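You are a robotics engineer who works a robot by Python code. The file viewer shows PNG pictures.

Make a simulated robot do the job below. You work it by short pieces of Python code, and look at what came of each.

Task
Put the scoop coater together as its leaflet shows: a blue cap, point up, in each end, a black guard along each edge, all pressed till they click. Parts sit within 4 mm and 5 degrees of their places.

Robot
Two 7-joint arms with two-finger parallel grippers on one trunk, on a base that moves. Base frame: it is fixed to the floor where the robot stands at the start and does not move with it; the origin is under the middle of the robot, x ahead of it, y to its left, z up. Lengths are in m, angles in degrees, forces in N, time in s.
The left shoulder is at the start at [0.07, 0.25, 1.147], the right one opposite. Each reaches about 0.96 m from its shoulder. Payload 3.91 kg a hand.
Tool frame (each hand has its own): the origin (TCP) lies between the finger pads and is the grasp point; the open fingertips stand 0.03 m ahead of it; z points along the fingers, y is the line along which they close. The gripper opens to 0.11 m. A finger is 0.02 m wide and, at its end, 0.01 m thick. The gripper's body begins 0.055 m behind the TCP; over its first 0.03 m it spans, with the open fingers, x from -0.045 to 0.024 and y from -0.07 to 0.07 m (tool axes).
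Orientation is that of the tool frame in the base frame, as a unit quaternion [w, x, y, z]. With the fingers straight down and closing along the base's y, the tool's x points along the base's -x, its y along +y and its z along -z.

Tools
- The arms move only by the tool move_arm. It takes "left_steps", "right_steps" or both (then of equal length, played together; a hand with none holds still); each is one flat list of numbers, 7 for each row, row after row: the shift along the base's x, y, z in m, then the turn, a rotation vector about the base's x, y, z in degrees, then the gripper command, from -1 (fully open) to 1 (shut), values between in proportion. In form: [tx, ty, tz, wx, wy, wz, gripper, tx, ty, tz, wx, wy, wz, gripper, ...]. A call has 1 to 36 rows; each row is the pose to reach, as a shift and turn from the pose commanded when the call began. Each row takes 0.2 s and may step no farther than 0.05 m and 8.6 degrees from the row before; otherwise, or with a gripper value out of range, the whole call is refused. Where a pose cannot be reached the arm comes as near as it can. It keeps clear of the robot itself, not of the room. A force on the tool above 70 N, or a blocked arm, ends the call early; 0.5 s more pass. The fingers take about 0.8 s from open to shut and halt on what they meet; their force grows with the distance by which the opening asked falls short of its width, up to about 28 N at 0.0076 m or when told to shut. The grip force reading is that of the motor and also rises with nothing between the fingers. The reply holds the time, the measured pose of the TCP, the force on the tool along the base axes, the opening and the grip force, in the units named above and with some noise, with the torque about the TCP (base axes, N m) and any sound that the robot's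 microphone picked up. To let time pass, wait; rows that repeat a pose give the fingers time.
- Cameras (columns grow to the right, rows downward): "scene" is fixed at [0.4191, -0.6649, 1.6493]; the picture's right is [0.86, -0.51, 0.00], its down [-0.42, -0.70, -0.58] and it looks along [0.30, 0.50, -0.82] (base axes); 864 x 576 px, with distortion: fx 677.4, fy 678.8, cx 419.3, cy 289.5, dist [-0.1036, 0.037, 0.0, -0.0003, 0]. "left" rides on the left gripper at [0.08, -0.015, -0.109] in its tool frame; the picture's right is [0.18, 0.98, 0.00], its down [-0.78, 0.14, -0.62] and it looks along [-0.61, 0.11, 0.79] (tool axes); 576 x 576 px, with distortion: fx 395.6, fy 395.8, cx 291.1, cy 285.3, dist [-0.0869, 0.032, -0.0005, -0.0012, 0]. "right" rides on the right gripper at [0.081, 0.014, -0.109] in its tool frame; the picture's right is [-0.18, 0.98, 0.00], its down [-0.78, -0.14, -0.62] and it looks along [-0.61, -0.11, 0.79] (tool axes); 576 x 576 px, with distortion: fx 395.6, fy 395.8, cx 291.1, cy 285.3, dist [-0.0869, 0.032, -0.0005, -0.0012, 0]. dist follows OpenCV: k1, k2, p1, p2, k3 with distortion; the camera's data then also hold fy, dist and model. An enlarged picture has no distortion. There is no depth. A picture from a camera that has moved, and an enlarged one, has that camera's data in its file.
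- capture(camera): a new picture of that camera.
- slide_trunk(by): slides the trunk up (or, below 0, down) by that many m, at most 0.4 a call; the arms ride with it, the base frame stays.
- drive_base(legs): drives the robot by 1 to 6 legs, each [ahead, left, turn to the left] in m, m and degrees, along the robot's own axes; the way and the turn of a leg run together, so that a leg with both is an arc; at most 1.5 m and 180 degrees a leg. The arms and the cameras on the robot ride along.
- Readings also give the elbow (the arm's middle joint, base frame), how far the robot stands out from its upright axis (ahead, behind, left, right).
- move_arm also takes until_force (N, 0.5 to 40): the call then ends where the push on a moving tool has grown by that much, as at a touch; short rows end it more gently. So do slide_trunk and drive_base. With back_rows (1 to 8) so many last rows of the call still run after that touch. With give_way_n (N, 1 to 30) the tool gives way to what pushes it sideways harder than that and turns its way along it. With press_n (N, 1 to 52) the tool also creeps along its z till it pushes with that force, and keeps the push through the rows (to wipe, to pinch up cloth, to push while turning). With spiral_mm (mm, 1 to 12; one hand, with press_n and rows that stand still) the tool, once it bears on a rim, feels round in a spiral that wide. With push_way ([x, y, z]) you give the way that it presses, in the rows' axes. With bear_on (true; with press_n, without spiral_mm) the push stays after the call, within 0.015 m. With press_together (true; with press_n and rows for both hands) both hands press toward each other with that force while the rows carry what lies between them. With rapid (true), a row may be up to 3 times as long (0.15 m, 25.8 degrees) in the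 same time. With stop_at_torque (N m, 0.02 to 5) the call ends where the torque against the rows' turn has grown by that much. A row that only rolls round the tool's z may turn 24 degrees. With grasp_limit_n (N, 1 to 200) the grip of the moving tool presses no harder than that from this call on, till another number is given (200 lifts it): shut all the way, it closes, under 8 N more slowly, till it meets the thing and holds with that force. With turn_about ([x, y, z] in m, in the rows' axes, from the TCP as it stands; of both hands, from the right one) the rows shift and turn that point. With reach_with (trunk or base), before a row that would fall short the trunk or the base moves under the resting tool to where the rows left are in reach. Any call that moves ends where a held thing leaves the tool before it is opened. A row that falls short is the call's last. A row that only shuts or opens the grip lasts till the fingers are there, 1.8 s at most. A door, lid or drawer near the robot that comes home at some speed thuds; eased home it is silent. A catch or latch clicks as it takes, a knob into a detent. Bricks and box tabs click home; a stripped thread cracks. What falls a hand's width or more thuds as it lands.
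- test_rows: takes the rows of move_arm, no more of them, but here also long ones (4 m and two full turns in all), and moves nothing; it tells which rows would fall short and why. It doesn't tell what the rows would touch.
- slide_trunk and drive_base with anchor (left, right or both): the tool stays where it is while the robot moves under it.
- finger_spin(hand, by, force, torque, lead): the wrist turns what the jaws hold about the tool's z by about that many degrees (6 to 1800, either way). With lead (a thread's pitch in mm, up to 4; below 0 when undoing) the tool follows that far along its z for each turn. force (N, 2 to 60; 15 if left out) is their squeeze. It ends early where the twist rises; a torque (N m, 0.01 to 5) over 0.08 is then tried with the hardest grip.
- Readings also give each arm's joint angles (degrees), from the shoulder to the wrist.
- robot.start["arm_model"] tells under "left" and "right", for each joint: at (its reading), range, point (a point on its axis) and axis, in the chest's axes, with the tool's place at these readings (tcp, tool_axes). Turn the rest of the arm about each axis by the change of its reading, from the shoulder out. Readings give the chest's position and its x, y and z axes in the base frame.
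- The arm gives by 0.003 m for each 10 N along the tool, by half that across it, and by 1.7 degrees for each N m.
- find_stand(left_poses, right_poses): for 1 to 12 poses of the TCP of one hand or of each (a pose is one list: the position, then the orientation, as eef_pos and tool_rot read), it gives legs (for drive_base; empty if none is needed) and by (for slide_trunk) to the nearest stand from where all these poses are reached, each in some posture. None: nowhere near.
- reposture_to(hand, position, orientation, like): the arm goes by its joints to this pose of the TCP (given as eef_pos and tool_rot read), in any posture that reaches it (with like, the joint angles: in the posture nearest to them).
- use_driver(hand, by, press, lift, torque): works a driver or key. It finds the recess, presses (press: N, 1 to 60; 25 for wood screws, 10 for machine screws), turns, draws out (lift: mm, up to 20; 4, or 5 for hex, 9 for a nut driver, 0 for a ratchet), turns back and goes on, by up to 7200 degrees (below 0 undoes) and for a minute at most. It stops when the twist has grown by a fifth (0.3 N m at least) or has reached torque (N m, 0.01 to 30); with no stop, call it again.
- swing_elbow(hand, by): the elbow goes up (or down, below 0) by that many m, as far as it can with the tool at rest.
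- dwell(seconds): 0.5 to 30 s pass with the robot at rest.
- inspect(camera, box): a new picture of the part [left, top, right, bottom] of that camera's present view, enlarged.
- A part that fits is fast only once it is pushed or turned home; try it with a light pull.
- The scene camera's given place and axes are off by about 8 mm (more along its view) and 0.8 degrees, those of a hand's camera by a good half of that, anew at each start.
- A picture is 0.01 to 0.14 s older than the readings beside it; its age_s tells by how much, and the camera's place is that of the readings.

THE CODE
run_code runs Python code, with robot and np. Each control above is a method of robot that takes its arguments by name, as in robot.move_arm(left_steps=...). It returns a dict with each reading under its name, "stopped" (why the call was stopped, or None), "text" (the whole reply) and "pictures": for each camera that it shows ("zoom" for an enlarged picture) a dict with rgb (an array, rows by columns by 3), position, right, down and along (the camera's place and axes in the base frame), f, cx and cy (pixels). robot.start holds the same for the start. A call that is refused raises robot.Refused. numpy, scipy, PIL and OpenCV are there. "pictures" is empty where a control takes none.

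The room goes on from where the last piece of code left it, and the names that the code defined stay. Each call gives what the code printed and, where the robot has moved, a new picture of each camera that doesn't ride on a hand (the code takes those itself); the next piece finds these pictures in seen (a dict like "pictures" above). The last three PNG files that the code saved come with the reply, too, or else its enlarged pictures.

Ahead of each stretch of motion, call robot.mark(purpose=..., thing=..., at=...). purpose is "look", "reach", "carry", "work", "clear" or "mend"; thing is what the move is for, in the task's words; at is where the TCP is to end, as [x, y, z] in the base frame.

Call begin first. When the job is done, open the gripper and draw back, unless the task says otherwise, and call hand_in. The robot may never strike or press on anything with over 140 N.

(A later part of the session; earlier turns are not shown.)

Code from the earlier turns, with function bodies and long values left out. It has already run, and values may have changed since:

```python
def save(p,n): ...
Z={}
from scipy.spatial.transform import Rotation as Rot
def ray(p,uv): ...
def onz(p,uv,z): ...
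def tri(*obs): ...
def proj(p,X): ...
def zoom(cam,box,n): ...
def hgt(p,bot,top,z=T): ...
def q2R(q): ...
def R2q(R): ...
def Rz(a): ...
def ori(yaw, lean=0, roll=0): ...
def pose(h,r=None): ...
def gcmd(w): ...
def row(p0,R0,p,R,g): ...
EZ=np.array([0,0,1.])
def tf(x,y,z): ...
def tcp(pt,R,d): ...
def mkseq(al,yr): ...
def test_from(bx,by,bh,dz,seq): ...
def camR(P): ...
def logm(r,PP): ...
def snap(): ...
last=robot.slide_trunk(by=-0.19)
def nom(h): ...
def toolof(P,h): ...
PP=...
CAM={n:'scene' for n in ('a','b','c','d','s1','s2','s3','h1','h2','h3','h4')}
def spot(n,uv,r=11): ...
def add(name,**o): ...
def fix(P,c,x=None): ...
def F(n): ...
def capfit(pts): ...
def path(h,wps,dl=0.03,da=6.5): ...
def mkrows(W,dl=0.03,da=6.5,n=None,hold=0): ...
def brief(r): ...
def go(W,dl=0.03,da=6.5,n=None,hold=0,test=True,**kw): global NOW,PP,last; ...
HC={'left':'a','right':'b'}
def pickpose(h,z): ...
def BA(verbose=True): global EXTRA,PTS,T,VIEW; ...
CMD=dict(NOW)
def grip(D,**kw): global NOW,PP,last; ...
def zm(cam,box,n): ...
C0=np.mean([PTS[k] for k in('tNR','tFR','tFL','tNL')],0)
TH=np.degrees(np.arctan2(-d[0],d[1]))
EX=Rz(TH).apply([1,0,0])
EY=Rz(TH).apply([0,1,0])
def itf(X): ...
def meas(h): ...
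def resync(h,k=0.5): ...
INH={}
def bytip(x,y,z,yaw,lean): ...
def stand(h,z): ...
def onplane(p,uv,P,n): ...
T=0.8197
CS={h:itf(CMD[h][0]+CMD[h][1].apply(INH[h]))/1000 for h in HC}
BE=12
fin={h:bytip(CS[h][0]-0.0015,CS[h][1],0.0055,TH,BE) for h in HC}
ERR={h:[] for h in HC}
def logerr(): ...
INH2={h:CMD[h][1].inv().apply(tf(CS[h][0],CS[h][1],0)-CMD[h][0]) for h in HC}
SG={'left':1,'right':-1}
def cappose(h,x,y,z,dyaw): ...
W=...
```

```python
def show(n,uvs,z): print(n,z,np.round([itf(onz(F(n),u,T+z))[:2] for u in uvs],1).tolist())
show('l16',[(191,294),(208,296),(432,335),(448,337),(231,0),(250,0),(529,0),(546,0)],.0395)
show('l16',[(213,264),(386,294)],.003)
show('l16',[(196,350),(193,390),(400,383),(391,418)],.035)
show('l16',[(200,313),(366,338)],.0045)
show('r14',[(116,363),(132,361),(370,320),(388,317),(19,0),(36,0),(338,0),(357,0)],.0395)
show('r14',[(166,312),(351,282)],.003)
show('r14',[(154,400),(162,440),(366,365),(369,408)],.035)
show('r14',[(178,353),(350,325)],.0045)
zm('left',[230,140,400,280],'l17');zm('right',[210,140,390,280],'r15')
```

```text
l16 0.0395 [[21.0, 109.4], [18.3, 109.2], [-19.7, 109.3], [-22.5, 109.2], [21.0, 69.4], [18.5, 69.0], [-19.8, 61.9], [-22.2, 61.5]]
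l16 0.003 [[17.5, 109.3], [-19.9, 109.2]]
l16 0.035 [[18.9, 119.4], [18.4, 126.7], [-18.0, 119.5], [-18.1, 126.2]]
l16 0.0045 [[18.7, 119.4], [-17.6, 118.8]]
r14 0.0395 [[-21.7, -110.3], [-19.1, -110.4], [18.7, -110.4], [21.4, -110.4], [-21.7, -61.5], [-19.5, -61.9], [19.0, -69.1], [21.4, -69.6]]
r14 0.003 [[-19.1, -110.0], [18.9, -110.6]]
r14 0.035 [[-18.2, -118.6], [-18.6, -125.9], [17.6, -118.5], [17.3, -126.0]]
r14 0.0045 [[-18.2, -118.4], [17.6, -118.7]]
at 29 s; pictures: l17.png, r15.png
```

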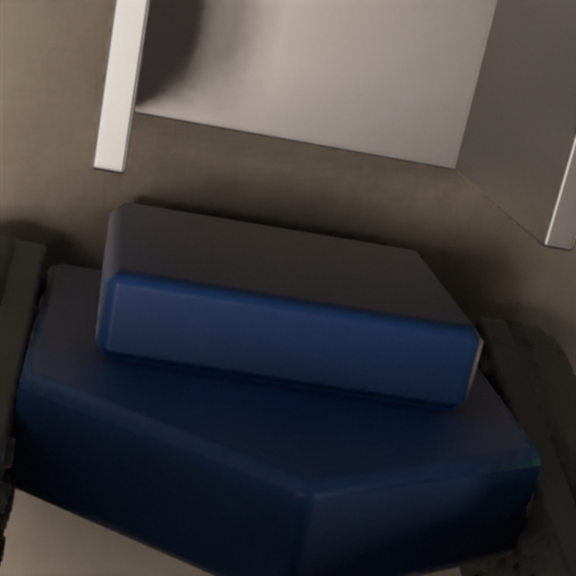

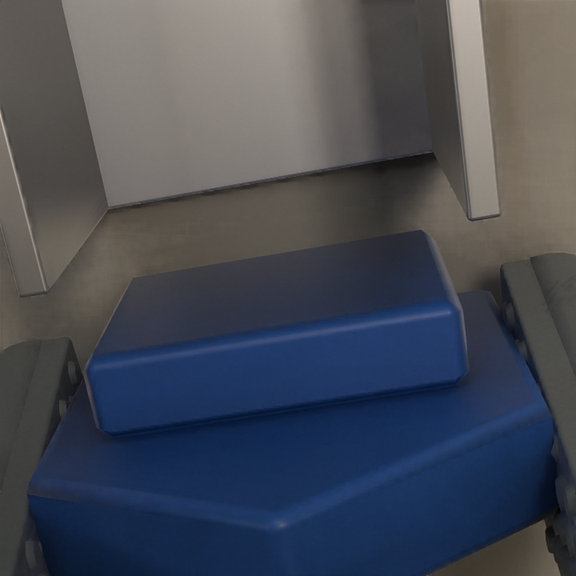

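```python
def sh(h,x,y,z): return (CMD[h][0]+(x*EX+y*EY+z*EZ)/1000,CMD[h][1])
W={'left':[sh('left',-1.2,-5,.6),sh('left',-1.2,-17,.5)],'right':[sh('right',.2,4,.6),sh('right',.2,15,.5)]}
robot.mark(purpose='work',thing='blue caps',at=list(map(float,W['right'][-1][0])))
go(W,n=10,until_force=5);logerr()
zm('left',[170,50,450,330],'l18');zm('right',[170,50,450,330],'r16');zm('scene',[355,275,445,365],'s11')
```

```text
t 31.0 stopped None ["left joints allow a turn about the tool's z of: [150.0, -220.0]", "right joints allow a turn about the tool's z of: [220.0, -140.0]"]
  left [ 0.6463 -0.1768  0.8546] F [0.4, 0.6, -1.3] M [0.0, 0.01, -0.03] gap 0.0491 27.8 q [106.8, 34.4, -99.0, 101.3, -71.2, 77.0, -24.6]
  right [ 0.6773 -0.4233  0.8557] F [0.0, -0.3, -1.1] M [0.01, 0.03, 0.0] gap 0.0492 27.5 q [117.2, 40.0, -113.3, 102.7, -63.8, 70.9, -35.7]
   left now [ 0.6453 -0.1783  0.8557] err mm [ 0.1057 -0.3067 -1.5956] deg [-0.0528  0.3909 -0.1204]
   right now [ 0.678  -0.4221  0.8549] err mm [ 0.159   1.0442 -1.8323] deg [0.1518 0.1148 0.3702]
left [[ 0.81 -0.17  1.94  0.21  0.02  0.12]
 [ 0.04  0.33  0.58  0.14  0.12  0.03]
 [ 0.87  0.39 -1.6  -0.09  0.4   0.03]
 [ 0.61  0.45 -2.17 -0.05  0.33 -0.04]]
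right [[-0.27  0.61  0.91 -0.08  0.44 -0.1 ]
 [-0.96  0.3   0.17  0.12  0.42 -0.13]
 [-0.36  0.94 -1.44  0.18  0.2   0.24]
 [-0.2   0.46 -1.44  0.17  0.15  0.35]]
at 31 s; pictures: scene, l18.png, r16.png, s11.png
```

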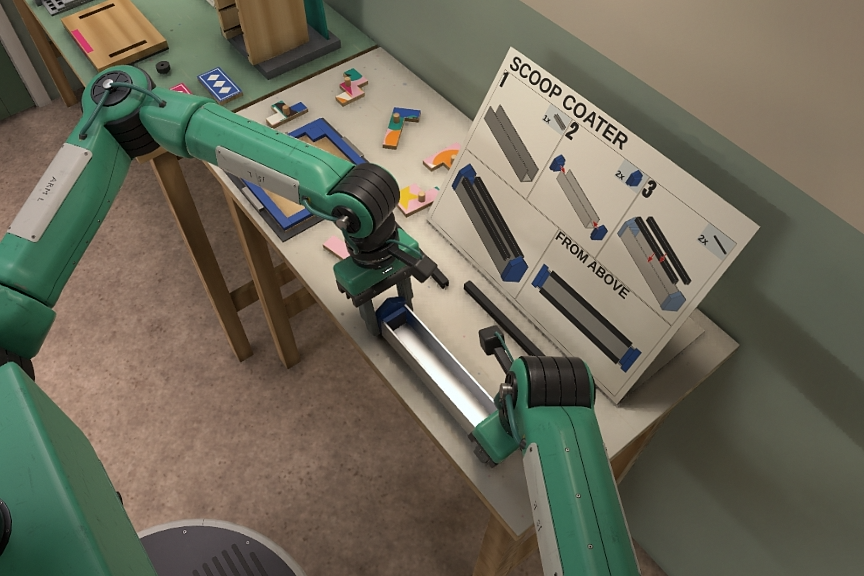

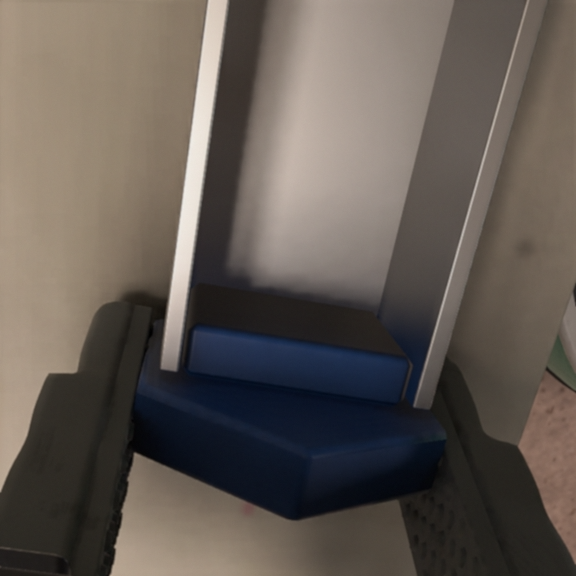

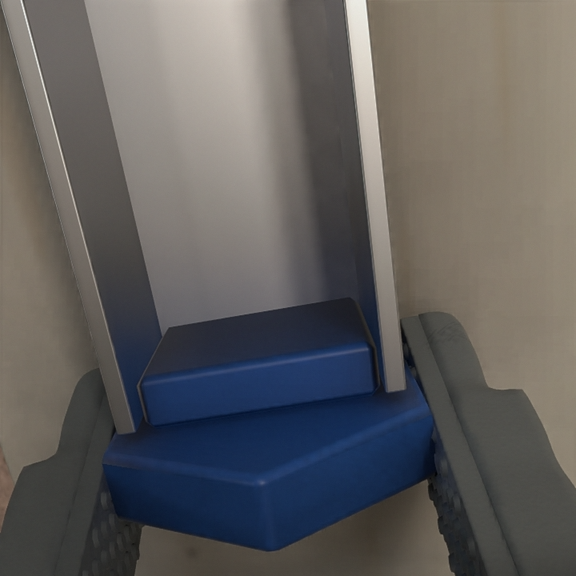

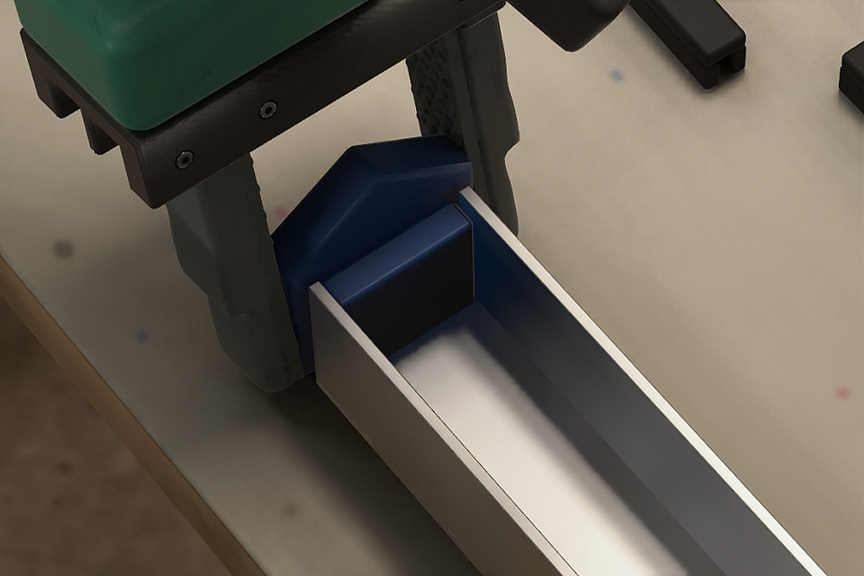

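```python
PRE=dict(CMD)
W={'left':[sh('left',0,-6.5,0)],'right':[sh('right',0,6.5,0)]}
robot.mark(purpose='work',thing='blue caps',at=list(map(float,W['right'][-1][0])))
go(W,n=10,until_force=25);print(last['text'])
zm('left',[170,50,450,330],'l19');zm('right',[170,50,450,330],'r17');zm('scene',[355,275,445,365],'s12')
```

```text
t 33.3 stopped None ["left joints allow a turn about the tool's z of: [150.0, -220.0]", "right joints allow a turn about the tool's z of: [220.0, -140.0]", 'heard: snap, snap']
  left [ 0.6465 -0.1796  0.8555] F [-2.7, 17.1, -1.1] M [-0.06, 0.0, -0.08] gap 0.0491 27.6 q [106.7, 34.0, -99.0, 101.0, -71.3, 77.2, -24.5]
  right [ 0.6768 -0.4233  0.856 ] F [1.6, -17.2, -1.1] M [0.14, 0.0, 0.11] gap 0.0492 27.6 q [117.1, 39.8, -113.1, 102.6, -63.8, 71.0, -35.7]
   left now [ 0.6472 -0.1796  0.8544] err mm [ 1.1473  4.8824 -2.922 ] deg [0.1451 0.3571 0.1028]
   right now [ 0.6772 -0.4214  0.8543] err mm [ 0.1792 -4.6807 -2.4049] deg [0.2489 0.2946 0.2568]
time: 33.3
left_eef_pos: [0.6465, -0.1796, 0.8555]
left_tool_rot: [0.071, 0.746, -0.657, 0.075]
left_wrist_force: [-2.7, 17.1, -1.1]
left_wrist_torque: [-0.06, 0.0, -0.08]
left_finger_gap: 0.0491
left_finger_force: 27.6
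left_joint angles: [106.7, 34.0, -99.0, 101.0, -71.3, 77.2, -24.5]
left_elbow: [0.4326, 0.1639, 1.0525]
right_eef_pos: [0.6768, -0.4233, 0.856]
right_tool_rot: [-0.081, 0.655, 0.748, 0.068]
right_wrist_force: [1.6, -17.2, -1.1]
right_wrist_torque: [0.14, 0.0, 0.11]
right_finger_gap: 0.0492
right_finger_force: 27.6
right_joint angles: [117.1, 39.8, -113.1, 102.6, -63.8, 71.0, -35.7]
right_elbow: [0.4997, -0.7797, 1.0966]
left joints allow a turn about the tool's z of: [150.0, -220.0]
right joints allow a turn about the tool's z of: [220.0, -140.0]
trunk travel left (down, up): [-0.392, 0.548]
robot x, y, heading: [0.0863, -0.3371, 6.7]
stands out: [0.633, 0.29, 0.531, 0.574]
chest position: [0.0925, -0.3345, 0.957]
chest axes: [[0.9933, 0.1158, -0.0044], [-0.1158, 0.9933, 0.0002], [0.0044, 0.0003, 1.0]]
heard: snap, snap
at 33 s; pictures: scene, l19.png, r17.png, s12.png
```

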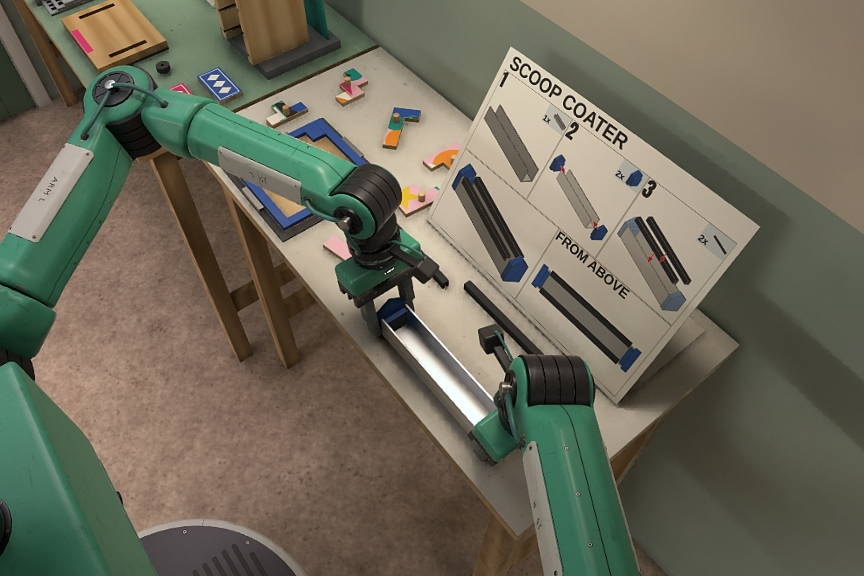

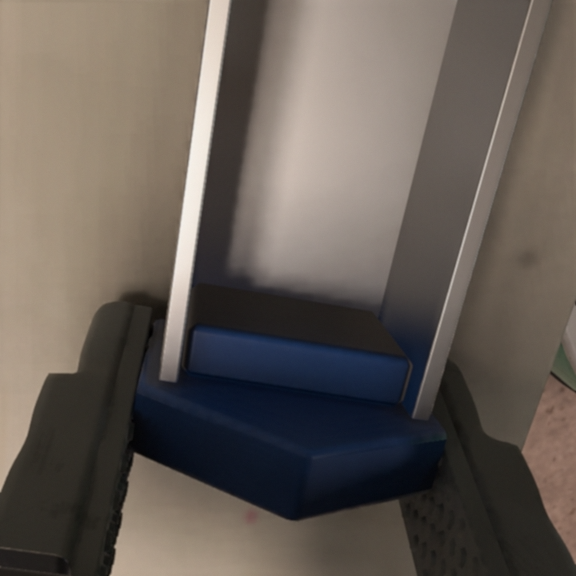

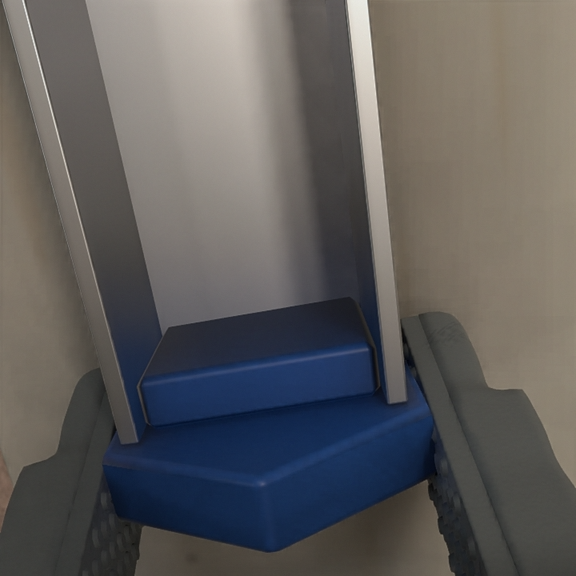

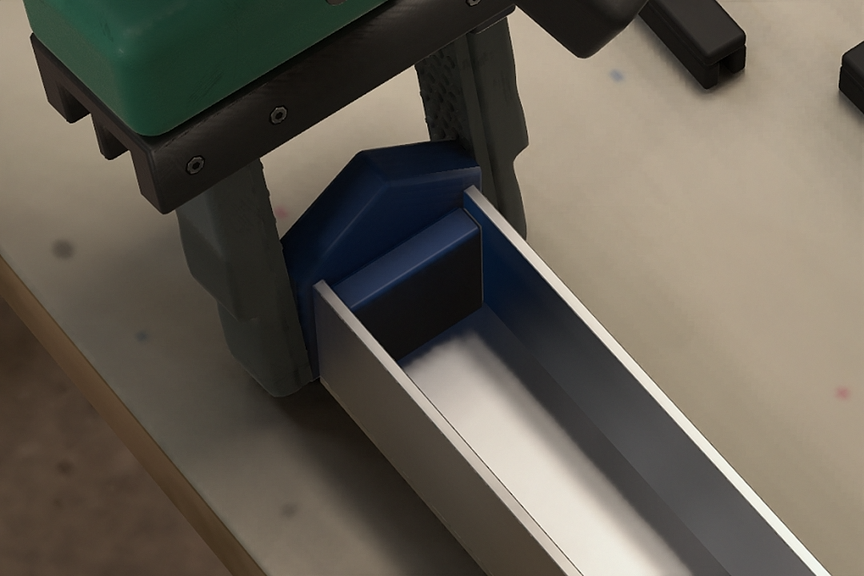

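```python
W={'left':[sh('left',0,6.4,-.6)],'right':[sh('right',0,-6.4,-.6)]}
robot.mark(purpose='work',thing='blue caps',at=list(map(float,W['right'][-1][0])))
go(W,n=4,hold=2);logerr()
zm('left',[170,50,450,330],'l20');zm('right',[170,50,450,330],'r18');zm('scene',[355,185,570,390],'s13')
```

```text
t 34.6 stopped None ['left_mean force: [0.78, -3.18, -0.57]', 'right_mean force: [-0.54, 3.83, -0.33]', "left joints allow a turn about the tool's z of: [150.0, -220.0]", "right joints allow a turn about the tool's z of: [220.0, -140.0]"]
  left [ 0.6456 -0.18    0.8553] F [1.0, -3.3, -1.4] M [0.09, -0.01, -0.03] gap 0.0491 27.6 q [106.7, 34.2, -98.9, 101.2, -71.4, 77.0, -24.4]
  right [ 0.676  -0.423   0.8545] F [-2.2, 5.0, 0.1] M [-0.01, -0.01, 0.13] gap 0.0492 28.3 q [117.1, 40.0, -113.1, 102.9, -63.9, 70.9, -35.4]
   left now [ 0.6454 -0.1789  0.8556] err mm [ 0.1576 -0.7969 -1.1026] deg [-0.0266  0.3085  0.    ]
   right now [ 0.6772 -0.4218  0.8554] err mm [-0.6869  1.2541 -0.7734] deg [0.1968 0.1426 0.2719]
left [[ 0.04  0.33  0.58  0.14  0.12  0.03]
 [ 0.87  0.39 -1.6  -0.09  0.4   0.03]
 [ 0.61  0.45 -2.17 -0.05  0.33 -0.04]
 [ 0.28 -1.34 -1.27 -0.04  0.36 -0.07]]
right [[-0.96  0.3   0.17  0.12  0.42 -0.13]
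 [-0.36  0.94 -1.44  0.18  0.2   0.24]
 [-0.2   0.46 -1.44  0.17  0.15  0.35]
 [-1.27  0.67 -1.21  0.19  0.17  0.3 ]]
at 35 s; pictures: scene, l20.png, r18.png, s13.png
```

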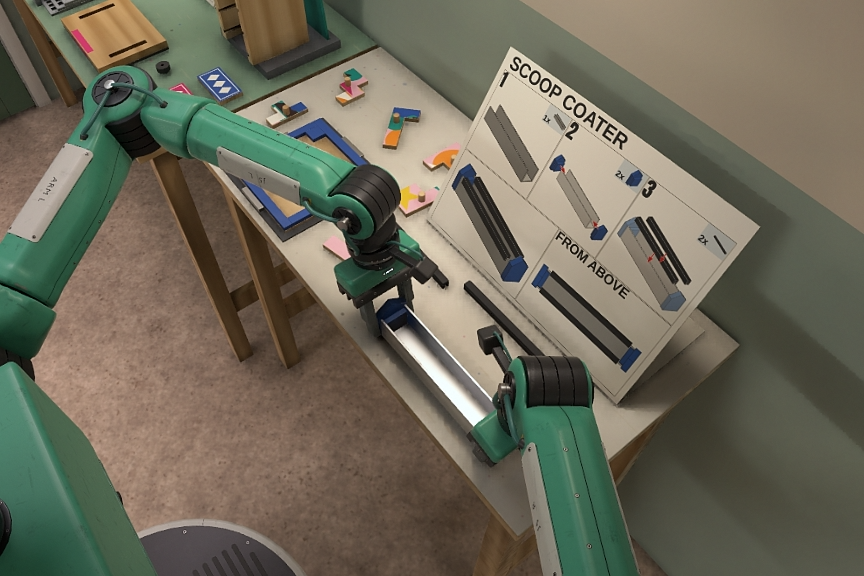

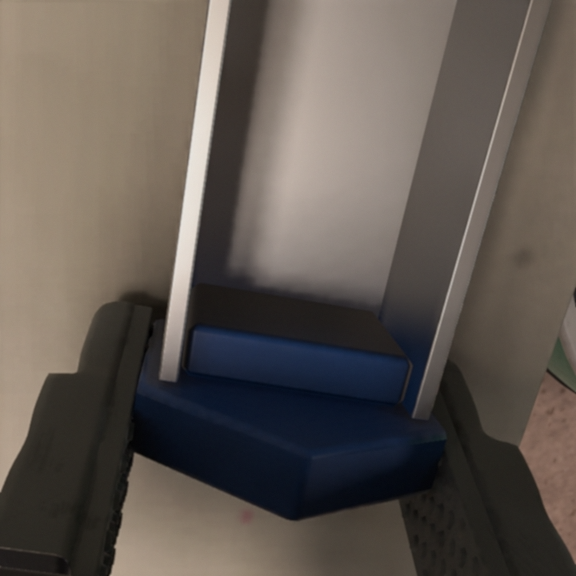

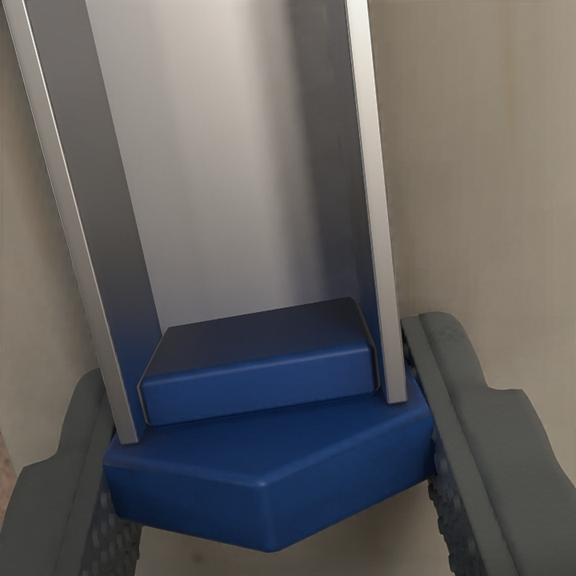

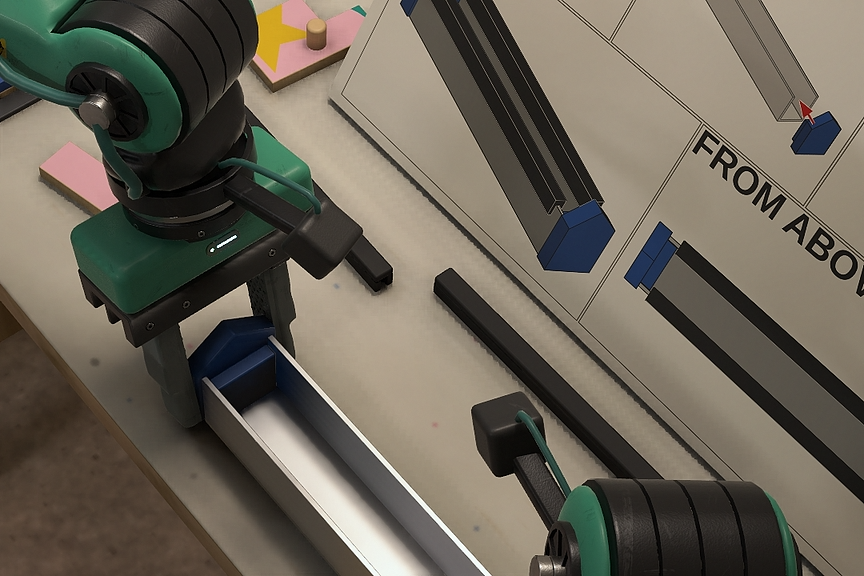

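```python
def gfit(a,b):
    a=itf(np.mean(a,0));b=itf(np.mean(b,0));d=a-b;return (a+b)/2000,np.degrees(np.arctan2(-d[0],d[1])),np.linalg.norm(d)
zz=0.818+.013
GU={'left':gfit([onz(F('s1'),u,zz) for u in [(351,81),(371,70)]],[onz(F('c'),u,zz) for u in [(247,285),(312,238)]]),
    'right':gfit([onz(F('c'),u,zz) for u in [(474,275),(537,235)]],[onz(F('d'),u,zz) for u in [(613,157),(646,133)]])}
print(GU, itf(onz(F('s13'),(441,272),zz)),itf(onz(F('s13'),(385,273),zz)))
CMD['left']=(CMD['left'][0]+[.0005,0,-.0008],CMD['left'][1]);CMD['right']=(CMD['right'][0]+[-.0003,.0003,-.0007],CMD['right'][1])
def gpose(h,z): return bytip(GU[h][0][0],GU[h][0][1],z,TH+GU[h][1]+90*SG[h],BE)
robot.mark(purpose='clear',thing='blue caps',at=list(map(float,CMD['right'][0])))
grip({h:gcmd(0.064) for h in HC})
W={h:[bytip(0,s*.125,.05,TH+s*90,BE),(*bytip(.03,s*.125+(.02 if s>0 else .025),.078,TH+s*90,BE),gcmd(.06)),(*gpose(h,.06),gcmd(.03)),gpose(h,.035)] for h,s in SG.items()}
robot.mark(purpose='reach',thing='black guards',at=list(map(float,gpose('right',.005)[0])))
go(W,dl=0.022);logerr()
zm('left',[100,0,500,380],'l21');zm('right',[100,0,500,380],'r19');zm('scene',[360,280,540,470],'s14')
```

```text
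{'left': (array([0.1065, 0.2168, 0.0113]), np.float64(-2.5018112752042647), np.float64(198.94729497466025)), 'right': (array([ 0.1277, -0.0002,  0.0113]), np.float64(0.037953514350080625), np.float64(198.8395579987978))} [127.0033  99.9662  11.3   ] [102.8567 117.7235  11.3   ]
t 35.6 stopped None ['left_mean force: [0.24, -0.38, -0.01]', 'right_mean force: [0.19, -0.15, 0.08]', "left joints allow a turn about the tool's z of: [150.0, -220.0]", "right joints allow a turn about the tool's z of: [220.0, -140.0]"]
  left [ 0.6453 -0.1803  0.8555] F [-0.6, -0.1, 0.1] M [-0.01, -0.02, 0.0] gap 0.0642 0.0 q [106.7, 34.1, -98.9, 101.2, -71.3, 77.1, -24.4]
  right [ 0.6756 -0.4231  0.8546] F [0.0, 0.7, 0.2] M [0.03, 0.0, -0.03] gap 0.0643 0.1 q [117.1, 40.0, -113.1, 102.9, -63.9, 70.9, -35.4]
t 39.3 stopped None ["left joints allow a turn about the tool's z of: [120.0, -240.0]", "right joints allow a turn about the tool's z of: [230.0, -130.0]"]
  left [ 0.7396 -0.064   0.8831] F [-0.4, 0.3, -0.2] M [0.01, 0.0, 0.01] gap 0.0313 0.0 q [105.4, 36.2, -97.6, 79.9, -69.1, 85.9, -48.5]
  right [ 0.7897 -0.2888  0.8837] F [0.3, 0.1, -0.2] M [0.0, 0.01, 0.02] gap 0.029 0.0 q [110.6, 15.5, -108.5, 67.6, -58.4, 77.5, -43.8]
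   left now [ 0.7393 -0.0646  0.8838] err mm [-0.192  -0.2925 -0.2186] deg [-0.1512  0.351   0.2405]
   right now [ 0.7896 -0.2876  0.8829] err mm [ 0.2263  1.6582 -1.1853] deg [ 0.1309  0.3062 -0.0025]
left [[ 0.87  0.39 -1.6  -0.09  0.4   0.03]
 [ 0.61  0.45 -2.17 -0.05  0.33 -0.04]
 [ 0.28 -1.34 -1.27 -0.04  0.36 -0.07]
 [-0.05 -0.01 -0.58 -0.09  0.35  0.16]]
right [[-0.36  0.94 -1.44  0.18  0.2   0.24]
 [-0.2   0.46 -1.44  0.17  0.15  0.35]
 [-1.27  0.67 -1.21  0.19  0.17  0.3 ]
 [ 0.29  1.08 -0.76  0.03  0.29  0.03]]
at 39 s; pictures: scene, l21.png, r19.png, s14.png
```

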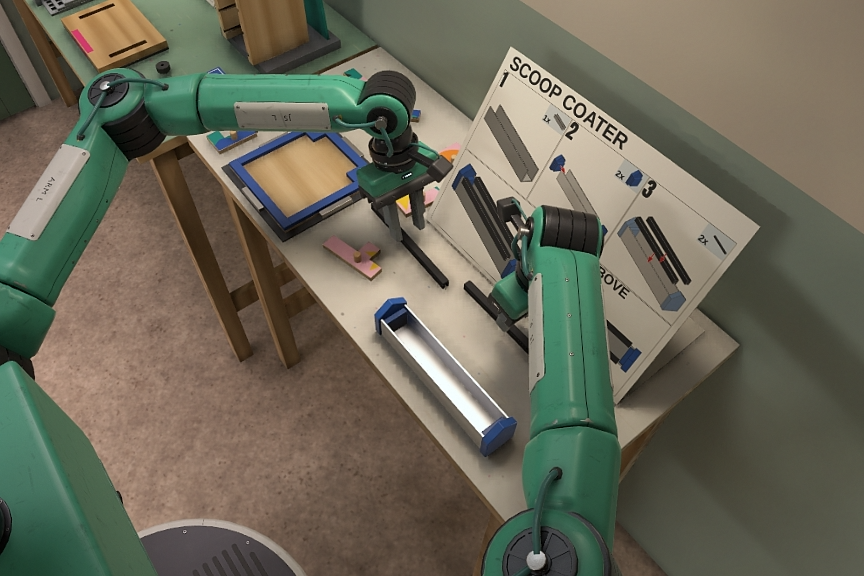

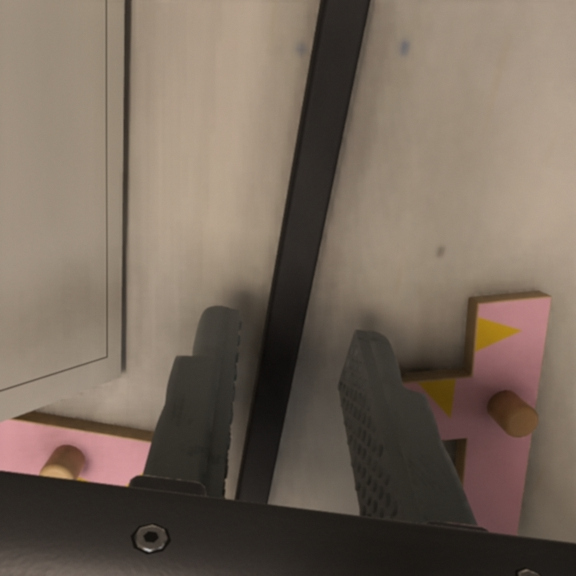

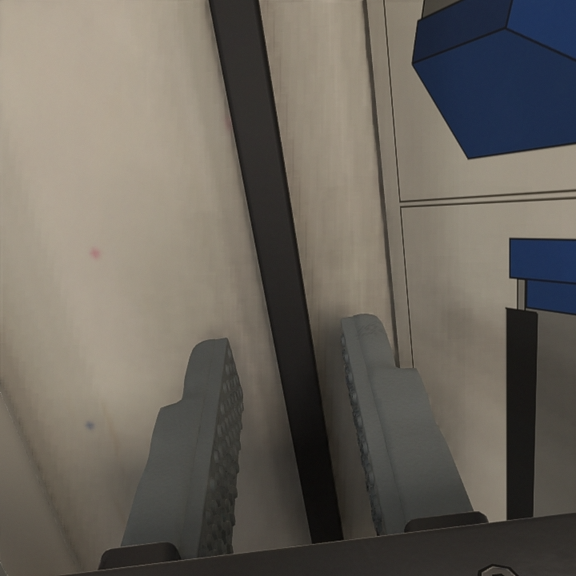

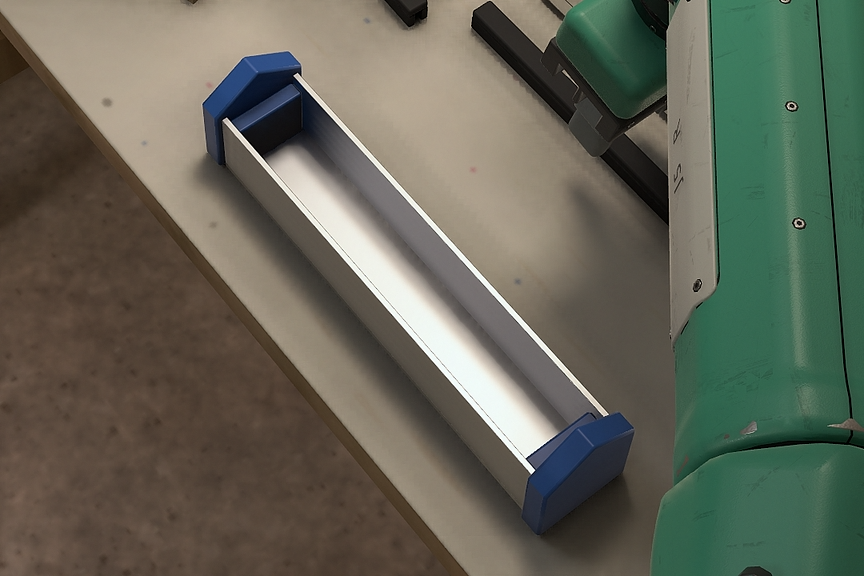

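```python
show('l21',[(320,0),(370,0),(236,497),(268,503)],.012)
show('r19',[(208,0),(259,0),(311,543),(344,540)],.012)
for h,n,uv in (('left','l21',[(320,0),(370,0),(236,497),(268,503)]),('right','r19',[(208,0),(259,0),(311,543),(344,540)])):
    q=itf([onz(F(n),u,T+.012) for u in uv]);a=q[:2].mean(0);b=q[2:].mean(0);sl=(a[0]-b[0])/(a[1]-b[1]);x=a[0]+sl*(GU[h][0][1]*1000-a[1]);print(h,x,-np.degrees(np.arctan(sl)))
    assert abs(x-GU[h][0][0]*1000)<2.5
    GU[h][0][0]=(GU[h][0][0]+2*x/1000)/3
CMD['left']=(CMD['left'][0]+[0,0,-.0006],Rot.from_rotvec([-.07,.35,.05],degrees=True)*CMD['left'][1]);CMD['right']=(CMD['right'][0]+[0,.0007,-.0007],Rot.from_rotvec([.1,.22,.15],degrees=True)*CMD['right'][1])
W={h:[gpose(h,.0045)] for h in HC}
robot.mark(purpose='reach',thing='black guards',at=list(map(float,W['right'][0][0])))
go(W,dl=0.008);logerr()
zm('left',[100,0,500,380],'l22');zm('right',[100,0,500,380],'r20');zm('scene',[360,190,520,320],'s15')
```

```text
l21 0.012 [[109.9, 130.0], [97.0, 128.1], [115.5, 283.5], [103.1, 285.0]]
r19 0.012 [[122.2, 88.9], [134.5, 86.5], [122.3, -78.5], [134.7, -79.0]]
left 106.76795463555847 -2.1661709366751714
right 128.42773643087648 0.051285523909111695
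t 40.5 stopped None ["left joints allow a turn about the tool's z of: [120.0, -240.0]", "right joints allow a turn about the tool's z of: [230.0, -130.0]"]
  left [ 0.7396 -0.0669  0.8531] F [0.3, 0.3, -0.5] M [-0.02, -0.01, 0.0] gap 0.0313 0.0 q [103.2, 36.7, -98.2, 81.4, -71.2, 82.9, -48.1]
  right [ 0.7894 -0.2895  0.8549] F [-1.0, -0.8, -0.4] M [0.0, 0.0, -0.03] gap 0.029 0.1 q [108.7, 16.2, -109.3, 69.5, -60.4, 74.5, -43.1]
   left now [ 0.7388 -0.0662  0.8529] err mm [-0.9006 -1.9331 -0.679 ] deg [ 0.1245 -0.3116  0.2782]
   right now [ 0.7895 -0.2892  0.8539] err mm [-0.3436  0.0834  0.4046] deg [ 0.1655 -0.2872 -0.0852]
left [[ 0.61  0.45 -2.17 -0.05  0.33 -0.04]
 [ 0.28 -1.34 -1.27 -0.04  0.36 -0.07]
 [-0.05 -0.01 -0.58 -0.09  0.35  0.16]
 [-0.5  -2.29 -0.56  0.14 -0.31  0.18]]
right [[-0.2   0.46 -1.44  0.17  0.15  0.35]
 [-1.27  0.67 -1.21  0.19  0.17  0.3 ]
 [ 0.29  1.08 -0.76  0.03  0.29  0.03]
 [-0.38 -0.09  0.88  0.16 -0.31 -0.08]]
at 41 s; pictures: scene, l22.png, r20.png, s15.png
```

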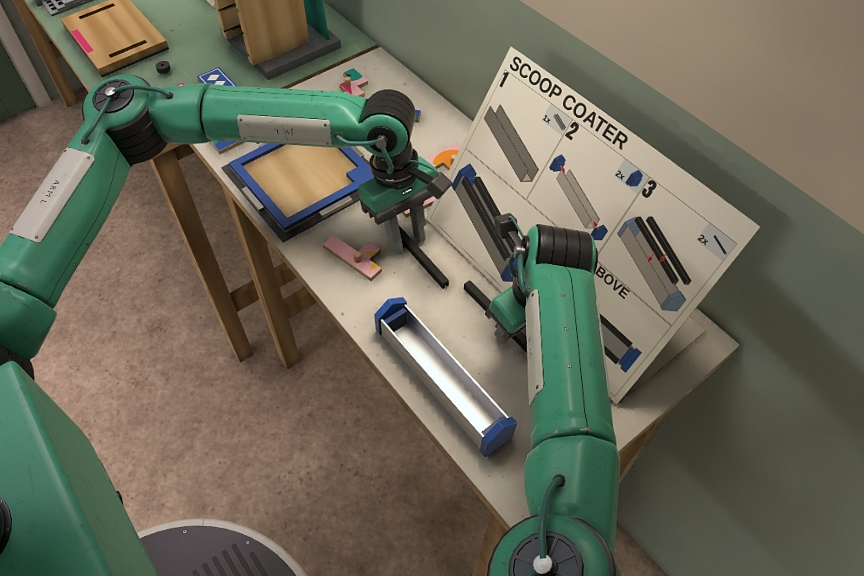

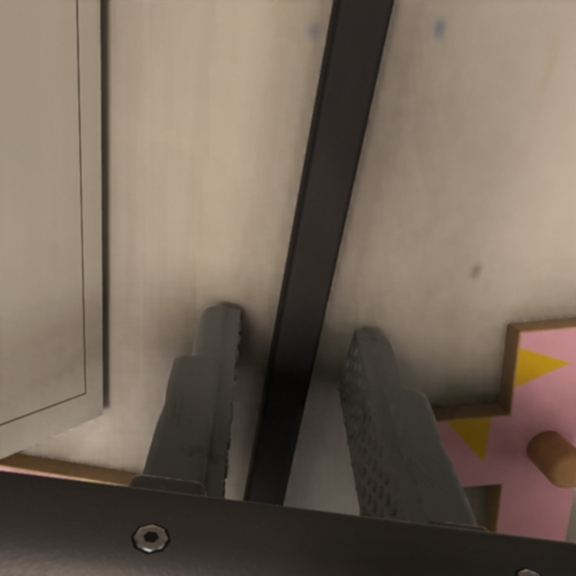

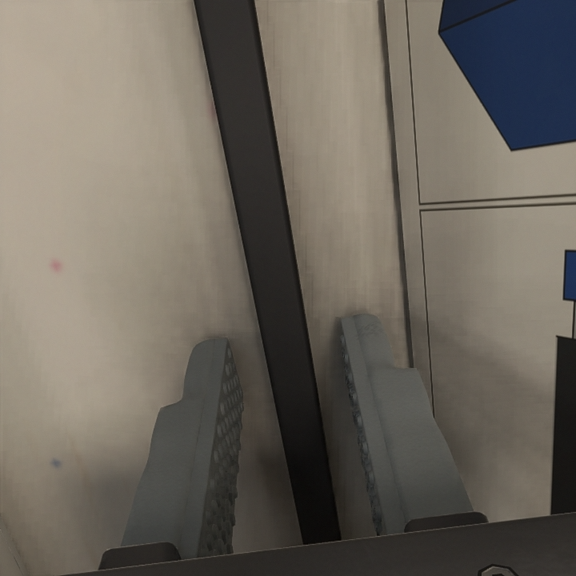

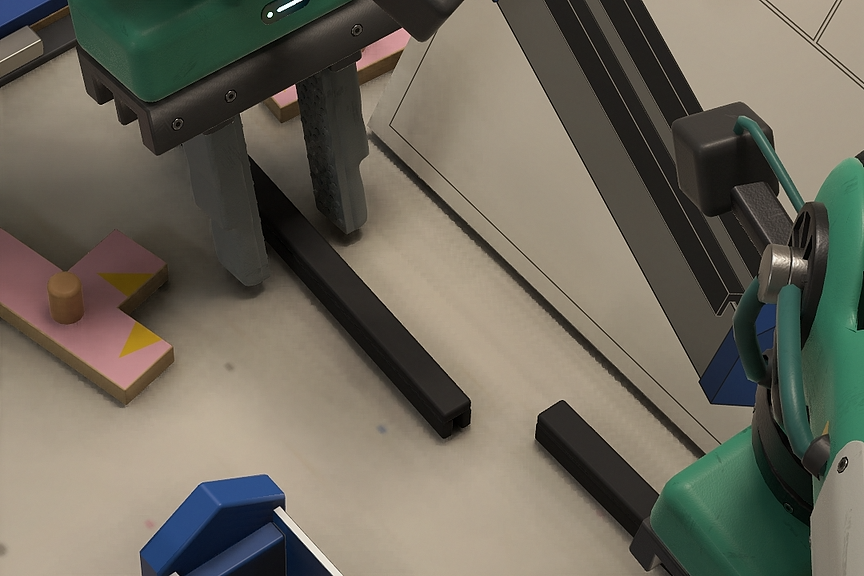

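```python
grip({h:1.0 for h in HC});logerr()
assert all(0.008<last[h+'_finger_gap']<0.014 for h in HC)
zm('left',[100,0,500,380],'l23');zm('right',[100,0,500,380],'r21');zm('scene',[420,260,500,310],'s16')
GP={h:CMD[h] for h in HC}
show('s14',[(222,121),(227,117),(294,75),(299,72),(530,475),(535,471),(605,418),(610,414)],.0378)
h='right'
W={h:[bytip(.122,0,.035,TH-90,BE),bytip(.075,0,.062,TH-90,BE),bytip(.026,0,.060,TH-90,BE),bytip(.020,0,.0505,TH-90,BE)]}
robot.mark(purpose='carry',thing='black guard',at=list(map(float,bytip(.02,0,.036,TH-90,BE)[0])))
go(W,dl=0.016,hold=1);logerr()
zm('right',[100,0,500,380],'r22');zm('scene',[360,280,540,470],'s17')
```

```text
t 41.5 stopped None ['left_mean force: [-0.27, -0.2, 0.18]', 'right_mean force: [0.06, -0.15, -0.12]', "left joints allow a turn about the tool's z of: [120.0, -240.0]", "right joints allow a turn about the tool's z of: [230.0, -130.0]"]
  left [ 0.7392 -0.0666  0.8529] F [0.1, 0.4, 0.2] M [0.04, -0.01, 0.01] gap 0.0113 28.2 q [103.2, 36.8, -98.2, 81.5, -71.1, 83.0, -48.1]
  right [ 0.7897 -0.2894  0.8547] F [-0.6, 0.4, 0.6] M [0.02, -0.02, 0.03] gap 0.0111 27.9 q [108.7, 16.2, -109.3, 69.4, -60.3, 74.6, -43.2]
left [[ 0.28 -1.34 -1.27 -0.04  0.36 -0.07]
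 [-0.05 -0.01 -0.58 -0.09  0.35  0.16]
 [-0.5  -2.29 -0.56  0.14 -0.31  0.18]
 [-0.88 -1.98 -0.82  0.12 -0.26  0.26]]
right [[-1.27  0.67 -1.21  0.19  0.17  0.3 ]
 [ 0.29  1.08 -0.76  0.03  0.29  0.03]
 [-0.38 -0.09  0.88  0.16 -0.31 -0.08]
 [-0.09  0.02  0.7   0.13 -0.28 -0.08]]
s14 0.0378 [[-23.2, 107.8], [-20.1, 108.2], [18.6, 108.1], [21.4, 108.0], [-23.7, -111.1], [-20.9, -111.0], [17.9, -111.0], [20.7, -110.9]]
t 43.9 stopped None ["right joints allow a turn about the tool's z of: [230.0, -150.0]"]
  left [ 0.7394 -0.0668  0.8529] F [-0.9, 0.4, -0.2] M [-0.01, -0.02, -0.01] gap 0.0113 27.5 q [103.2, 36.7, -98.1, 81.4, -71.1, 83.0, -48.2]
  right [ 0.6814 -0.3032  0.8984] F [0.5, -0.2, -0.7] M [-0.03, 0.01, 0.0] gap 0.0111 28.7 q [118.1, 24.1, -109.2, 92.5, -59.1, 71.8, -29.4]
   right now [ 0.6817 -0.303   0.8993] err mm [-0.8104 -0.3213 -0.244 ] deg [ 0.1054 -0.3633  0.0631]
left [[-0.05 -0.01 -0.58 -0.09  0.35  0.16]
 [-0.5  -2.29 -0.56  0.14 -0.31  0.18]
 [-0.88 -1.98 -0.82  0.12 -0.26  0.26]
 [-0.72 -2.17 -0.77  0.12 -0.26  0.26]]
right [[ 0.29  1.08 -0.76  0.03  0.29  0.03]
 [-0.38 -0.09  0.88  0.16 -0.31 -0.08]
 [-0.09  0.02  0.7   0.13 -0.28 -0.08]
 [-0.94 -0.42 -0.69  0.12 -0.28  0.1 ]]
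at 44 s; pictures: scene, s16.png, r22.png, s17.png
```

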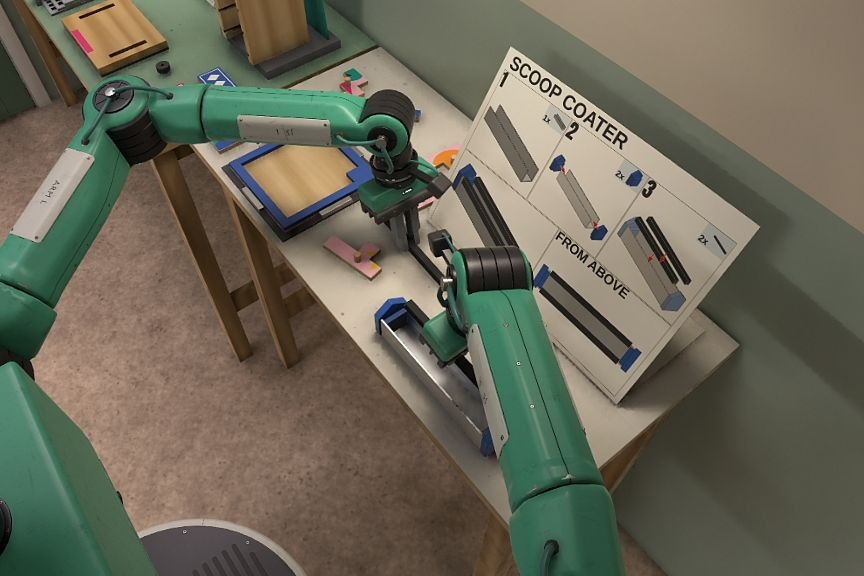

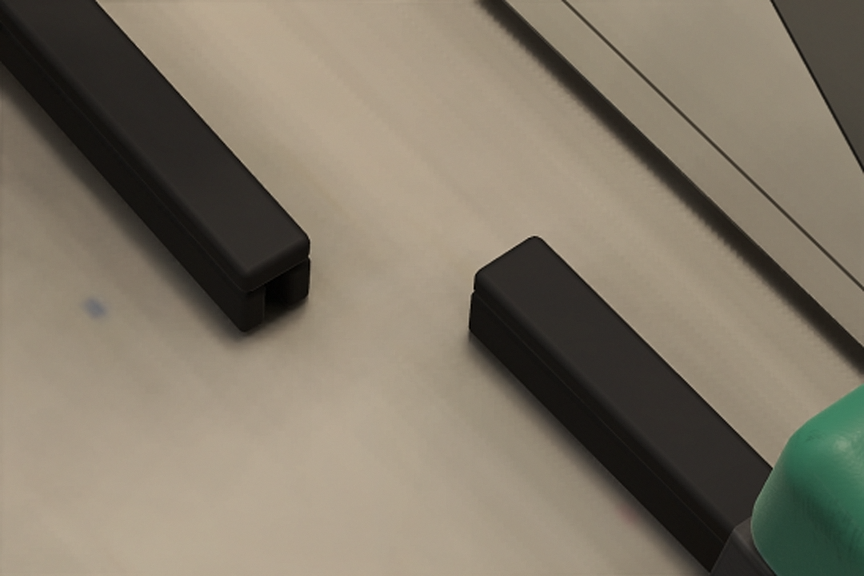

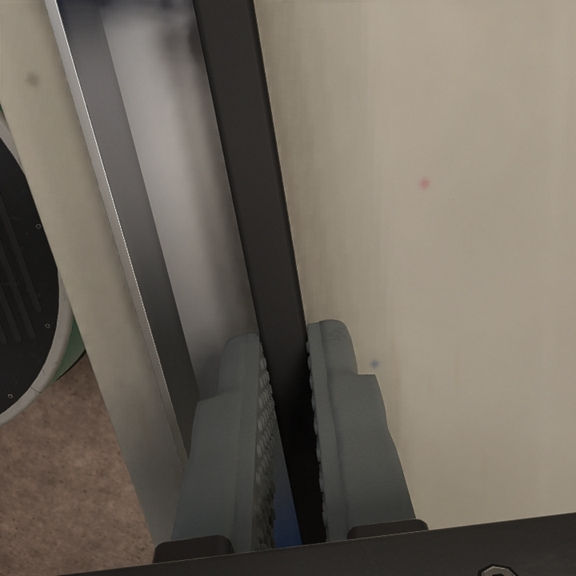

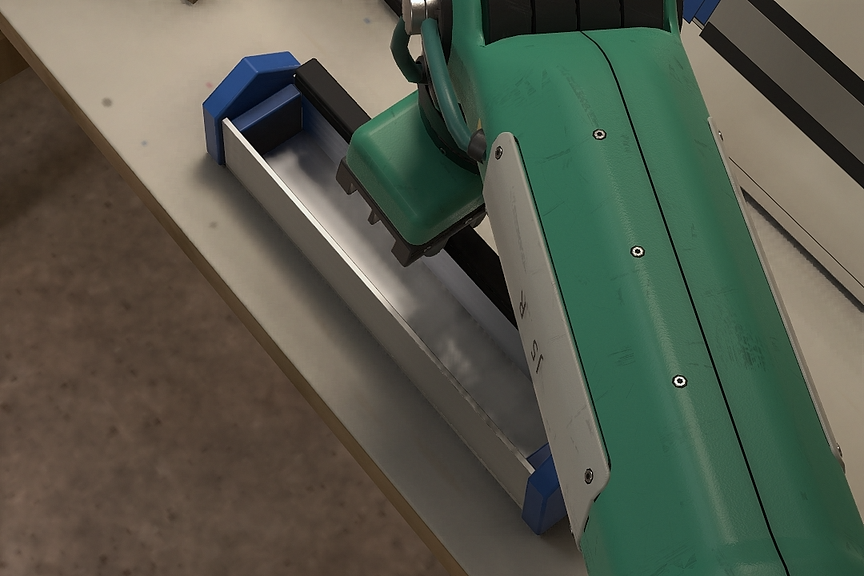

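```python
from scipy.ndimage import map_coordinates, gaussian_filter1d
def prof(n,x0,x1,y,z,dy=2):
    xs=np.arange(x0,x1,0.05);im=Z[n]['rgb'].astype(float).mean(2);P=F(n);v=0
    for yy in np.linspace(y-dy,y+dy,9):
        uv=proj(P,C0+(xs[:,None]*EX+yy*EY+z*EZ)/1000);v=v+map_coordinates(im,[uv[:,1],uv[:,0]],order=1,cval=np.nan)/9
    return xs,v
def edges(n,x0,x1,y,z,thr=12):
    xs,v=prof(n,x0,x1,y,z);g=gaussian_filter1d(v,3,order=1)/0.05;a=np.abs(g)
    return [(round(float(xs[i]),2),int(g[i])) for i in range(1,len(xs)-1) if a[i]>thr and a[i]>=a[i-1] and a[i]>a[i+1]]
for y in (75,60,40,20,0,-20,-35): print(y,'wall',edges('r22',-28,-15,y,39))
for y in (65,50,30,10,0,-50): print(y,'guard',edges('r22',9,17,y,56.5,25),edges('r22',23,30,y,45.5,25))
zm('scene',[370,290,440,345],'s18')
for k in ('sp7','sp8'): print(k,itf(PTS[k]))
show('r22',[spot('r22',(32,78),14),spot('r22',(375,364))],0)
show('s14',[spot('s14',(212,225)),spot('s14',(517,281))],-.0017)
```

```text
75 wall [(-22.85, 55), (-20.6, 75), (-20.15, -183), (-19.65, 12)]
60 wall [(-22.85, 57), (-20.55, 82), (-20.1, -177)]
40 wall [(-22.75, 38), (-20.55, 77), (-20.05, -163)]
20 wall [(-22.65, 30), (-20.5, 60), (-20.0, -153)]
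0 wall [(-22.5, 13), (-20.5, 37), (-19.95, -122)]
-20 wall [(-22.8, -20), (-20.0, -42), (-15.4, 13)]
-35 wall []
65 guard [(13.0, -120)] [(25.0, 177)]
50 guard [(13.05, -112)] [(25.05, 170)]
30 guard [(13.1, -73)] [(25.1, 163)]
10 guard [(13.0, -55)] [(25.15, 145)]
0 guard [(13.4, -88)] [(24.35, 58), (25.05, 47)]
-50 guard [(13.35, -45)] []
sp7 [-46.8787  85.3484  -1.7783]
sp8 [ 47.0382 -24.5718  -1.777 ]
r22 0 [[-46.3, 85.0], [47.4, -24.1]]
s14 -0.0017 [[-47.0, 85.3], [46.8, -24.5]]
at 44 s; pictures: s18.png
```

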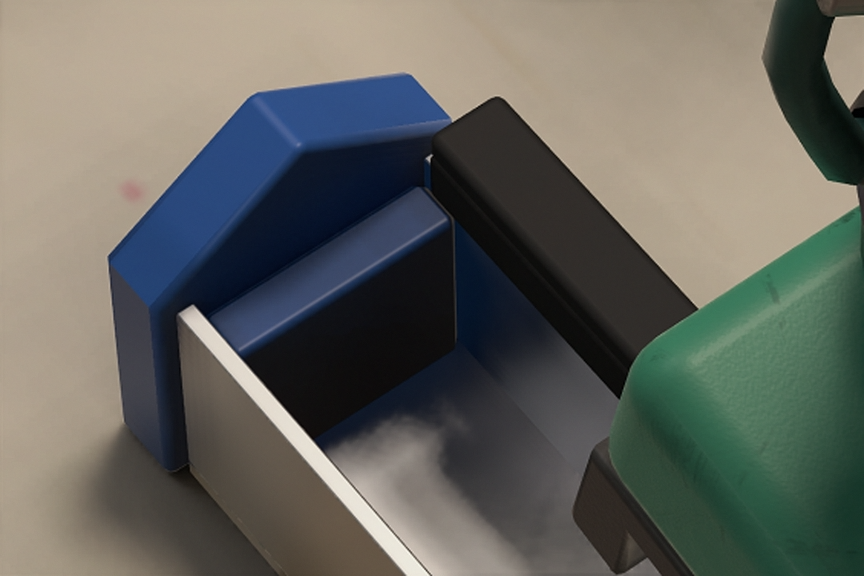

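```python
for y in (60,40,20,0,-20): print(y,'floor',edges('r22',-24,-16,y,3,4))
show('s18',[(434,137),(499,95)],.0555);show('s18',[(431,191),(618,396)],.0432)
show('s18',[(243,357),(453,222)],.033);show('s18',[(316,436),(455,347)],.002);show('s18',[(178,314),(192,304),(425,157)],.0378);show('s18',[(190,465)],.0013)
show('s16',[(474,275),(537,235)],.011);show('s16',[(469,331),(710,574)],-.0013)
show('d',[(613,157),(646,133)],.011);show('d',[(606,184)],-.0013)
```

```text
60 floor [(-20.55, -6), (-19.85, 86), (-18.7, 4), (-18.0, 4)]
40 floor [(-21.35, -4), (-20.5, -6), (-19.8, 90)]
20 floor [(-21.25, -4), (-20.55, -6), (-19.8, 95)]
0 floor [(-20.55, -5), (-19.8, 90), (-19.05, -5)]
-20 floor [(-19.75, 15)]
s18 0.0555 [[14.2, 100.1], [25.0, 100.3]]
s18 0.0432 [[13.5, 100.3], [13.5, 59.5]]
s18 0.033 [[-18.3, 99.8], [16.8, 100.0]]
s18 0.002 [[-7.3, 100.2], [16.5, 100.1]]
s18 0.0378 [[-22.8, 108.0], [-20.4, 108.1], [18.2, 108.1]]
s18 0.0013 [[-23.5, 107.3]]
s16 0.011 [[122.1, 99.4], [133.5, 99.3]]
s16 -0.0013 [[121.6, 98.8], [121.6, 47.3]]
d 0.011 [[122.5, -99.5], [133.4, -99.7]]
d -0.0013 [[122.2, -100.3]]
at 44 s; pictures: none, as the robot has not moved
```

```python
h='right'
W={h:[sh(h,.15,-1.8,-2.5),sh(h,.15,-1.8,-12.5)]}
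robot.mark(purpose='carry',thing='black guard',at=list(map(float,W[h][-1][0])))
go(W,n=8,until_force=4);logerr()
zm('right',[100,0,500,380],'r23');zm('scene',[370,290,440,345],'s19');zm('scene',[360,280,540,470],'s20')
```

```text
t 46.1 stopped None ["right joints allow a turn about the tool's z of: [230.0, -150.0]"]
  left [ 0.7393 -0.0667  0.8529] F [0.4, 0.0, 0.4] M [-0.01, 0.05, -0.01] gap 0.0113 28.3 q [103.2, 36.7, -98.1, 81.4, -71.1, 83.0, -48.2]
  right [ 0.6823 -0.3055  0.888 ] F [-0.6, 0.0, 0.1] M [-0.02, 0.02, 0.03] gap 0.0111 28.2 q [117.2, 24.4, -109.6, 93.0, -60.0, 71.0, -29.5]
   right now [ 0.6816 -0.3047  0.887 ] err mm [-1.222  -0.2627 -0.0921] deg [ 0.1836 -0.1087 -0.1229]
left [[-0.5  -2.29 -0.56  0.14 -0.31  0.18]
 [-0.88 -1.98 -0.82  0.12 -0.26  0.26]
 [-0.72 -2.17 -0.77  0.12 -0.26  0.26]
 [-0.81 -2.07 -0.77  0.12 -0.27  0.26]]
right [[-0.38 -0.09  0.88  0.16 -0.31 -0.08]
 [-0.09  0.02  0.7   0.13 -0.28 -0.08]
 [-0.94 -0.42 -0.69  0.12 -0.28  0.1 ]
 [-0.88 -0.66  0.43  0.19 -0.11 -0.03]]
at 46 s; pictures: scene, r23.png, s19.png, s20.png
```

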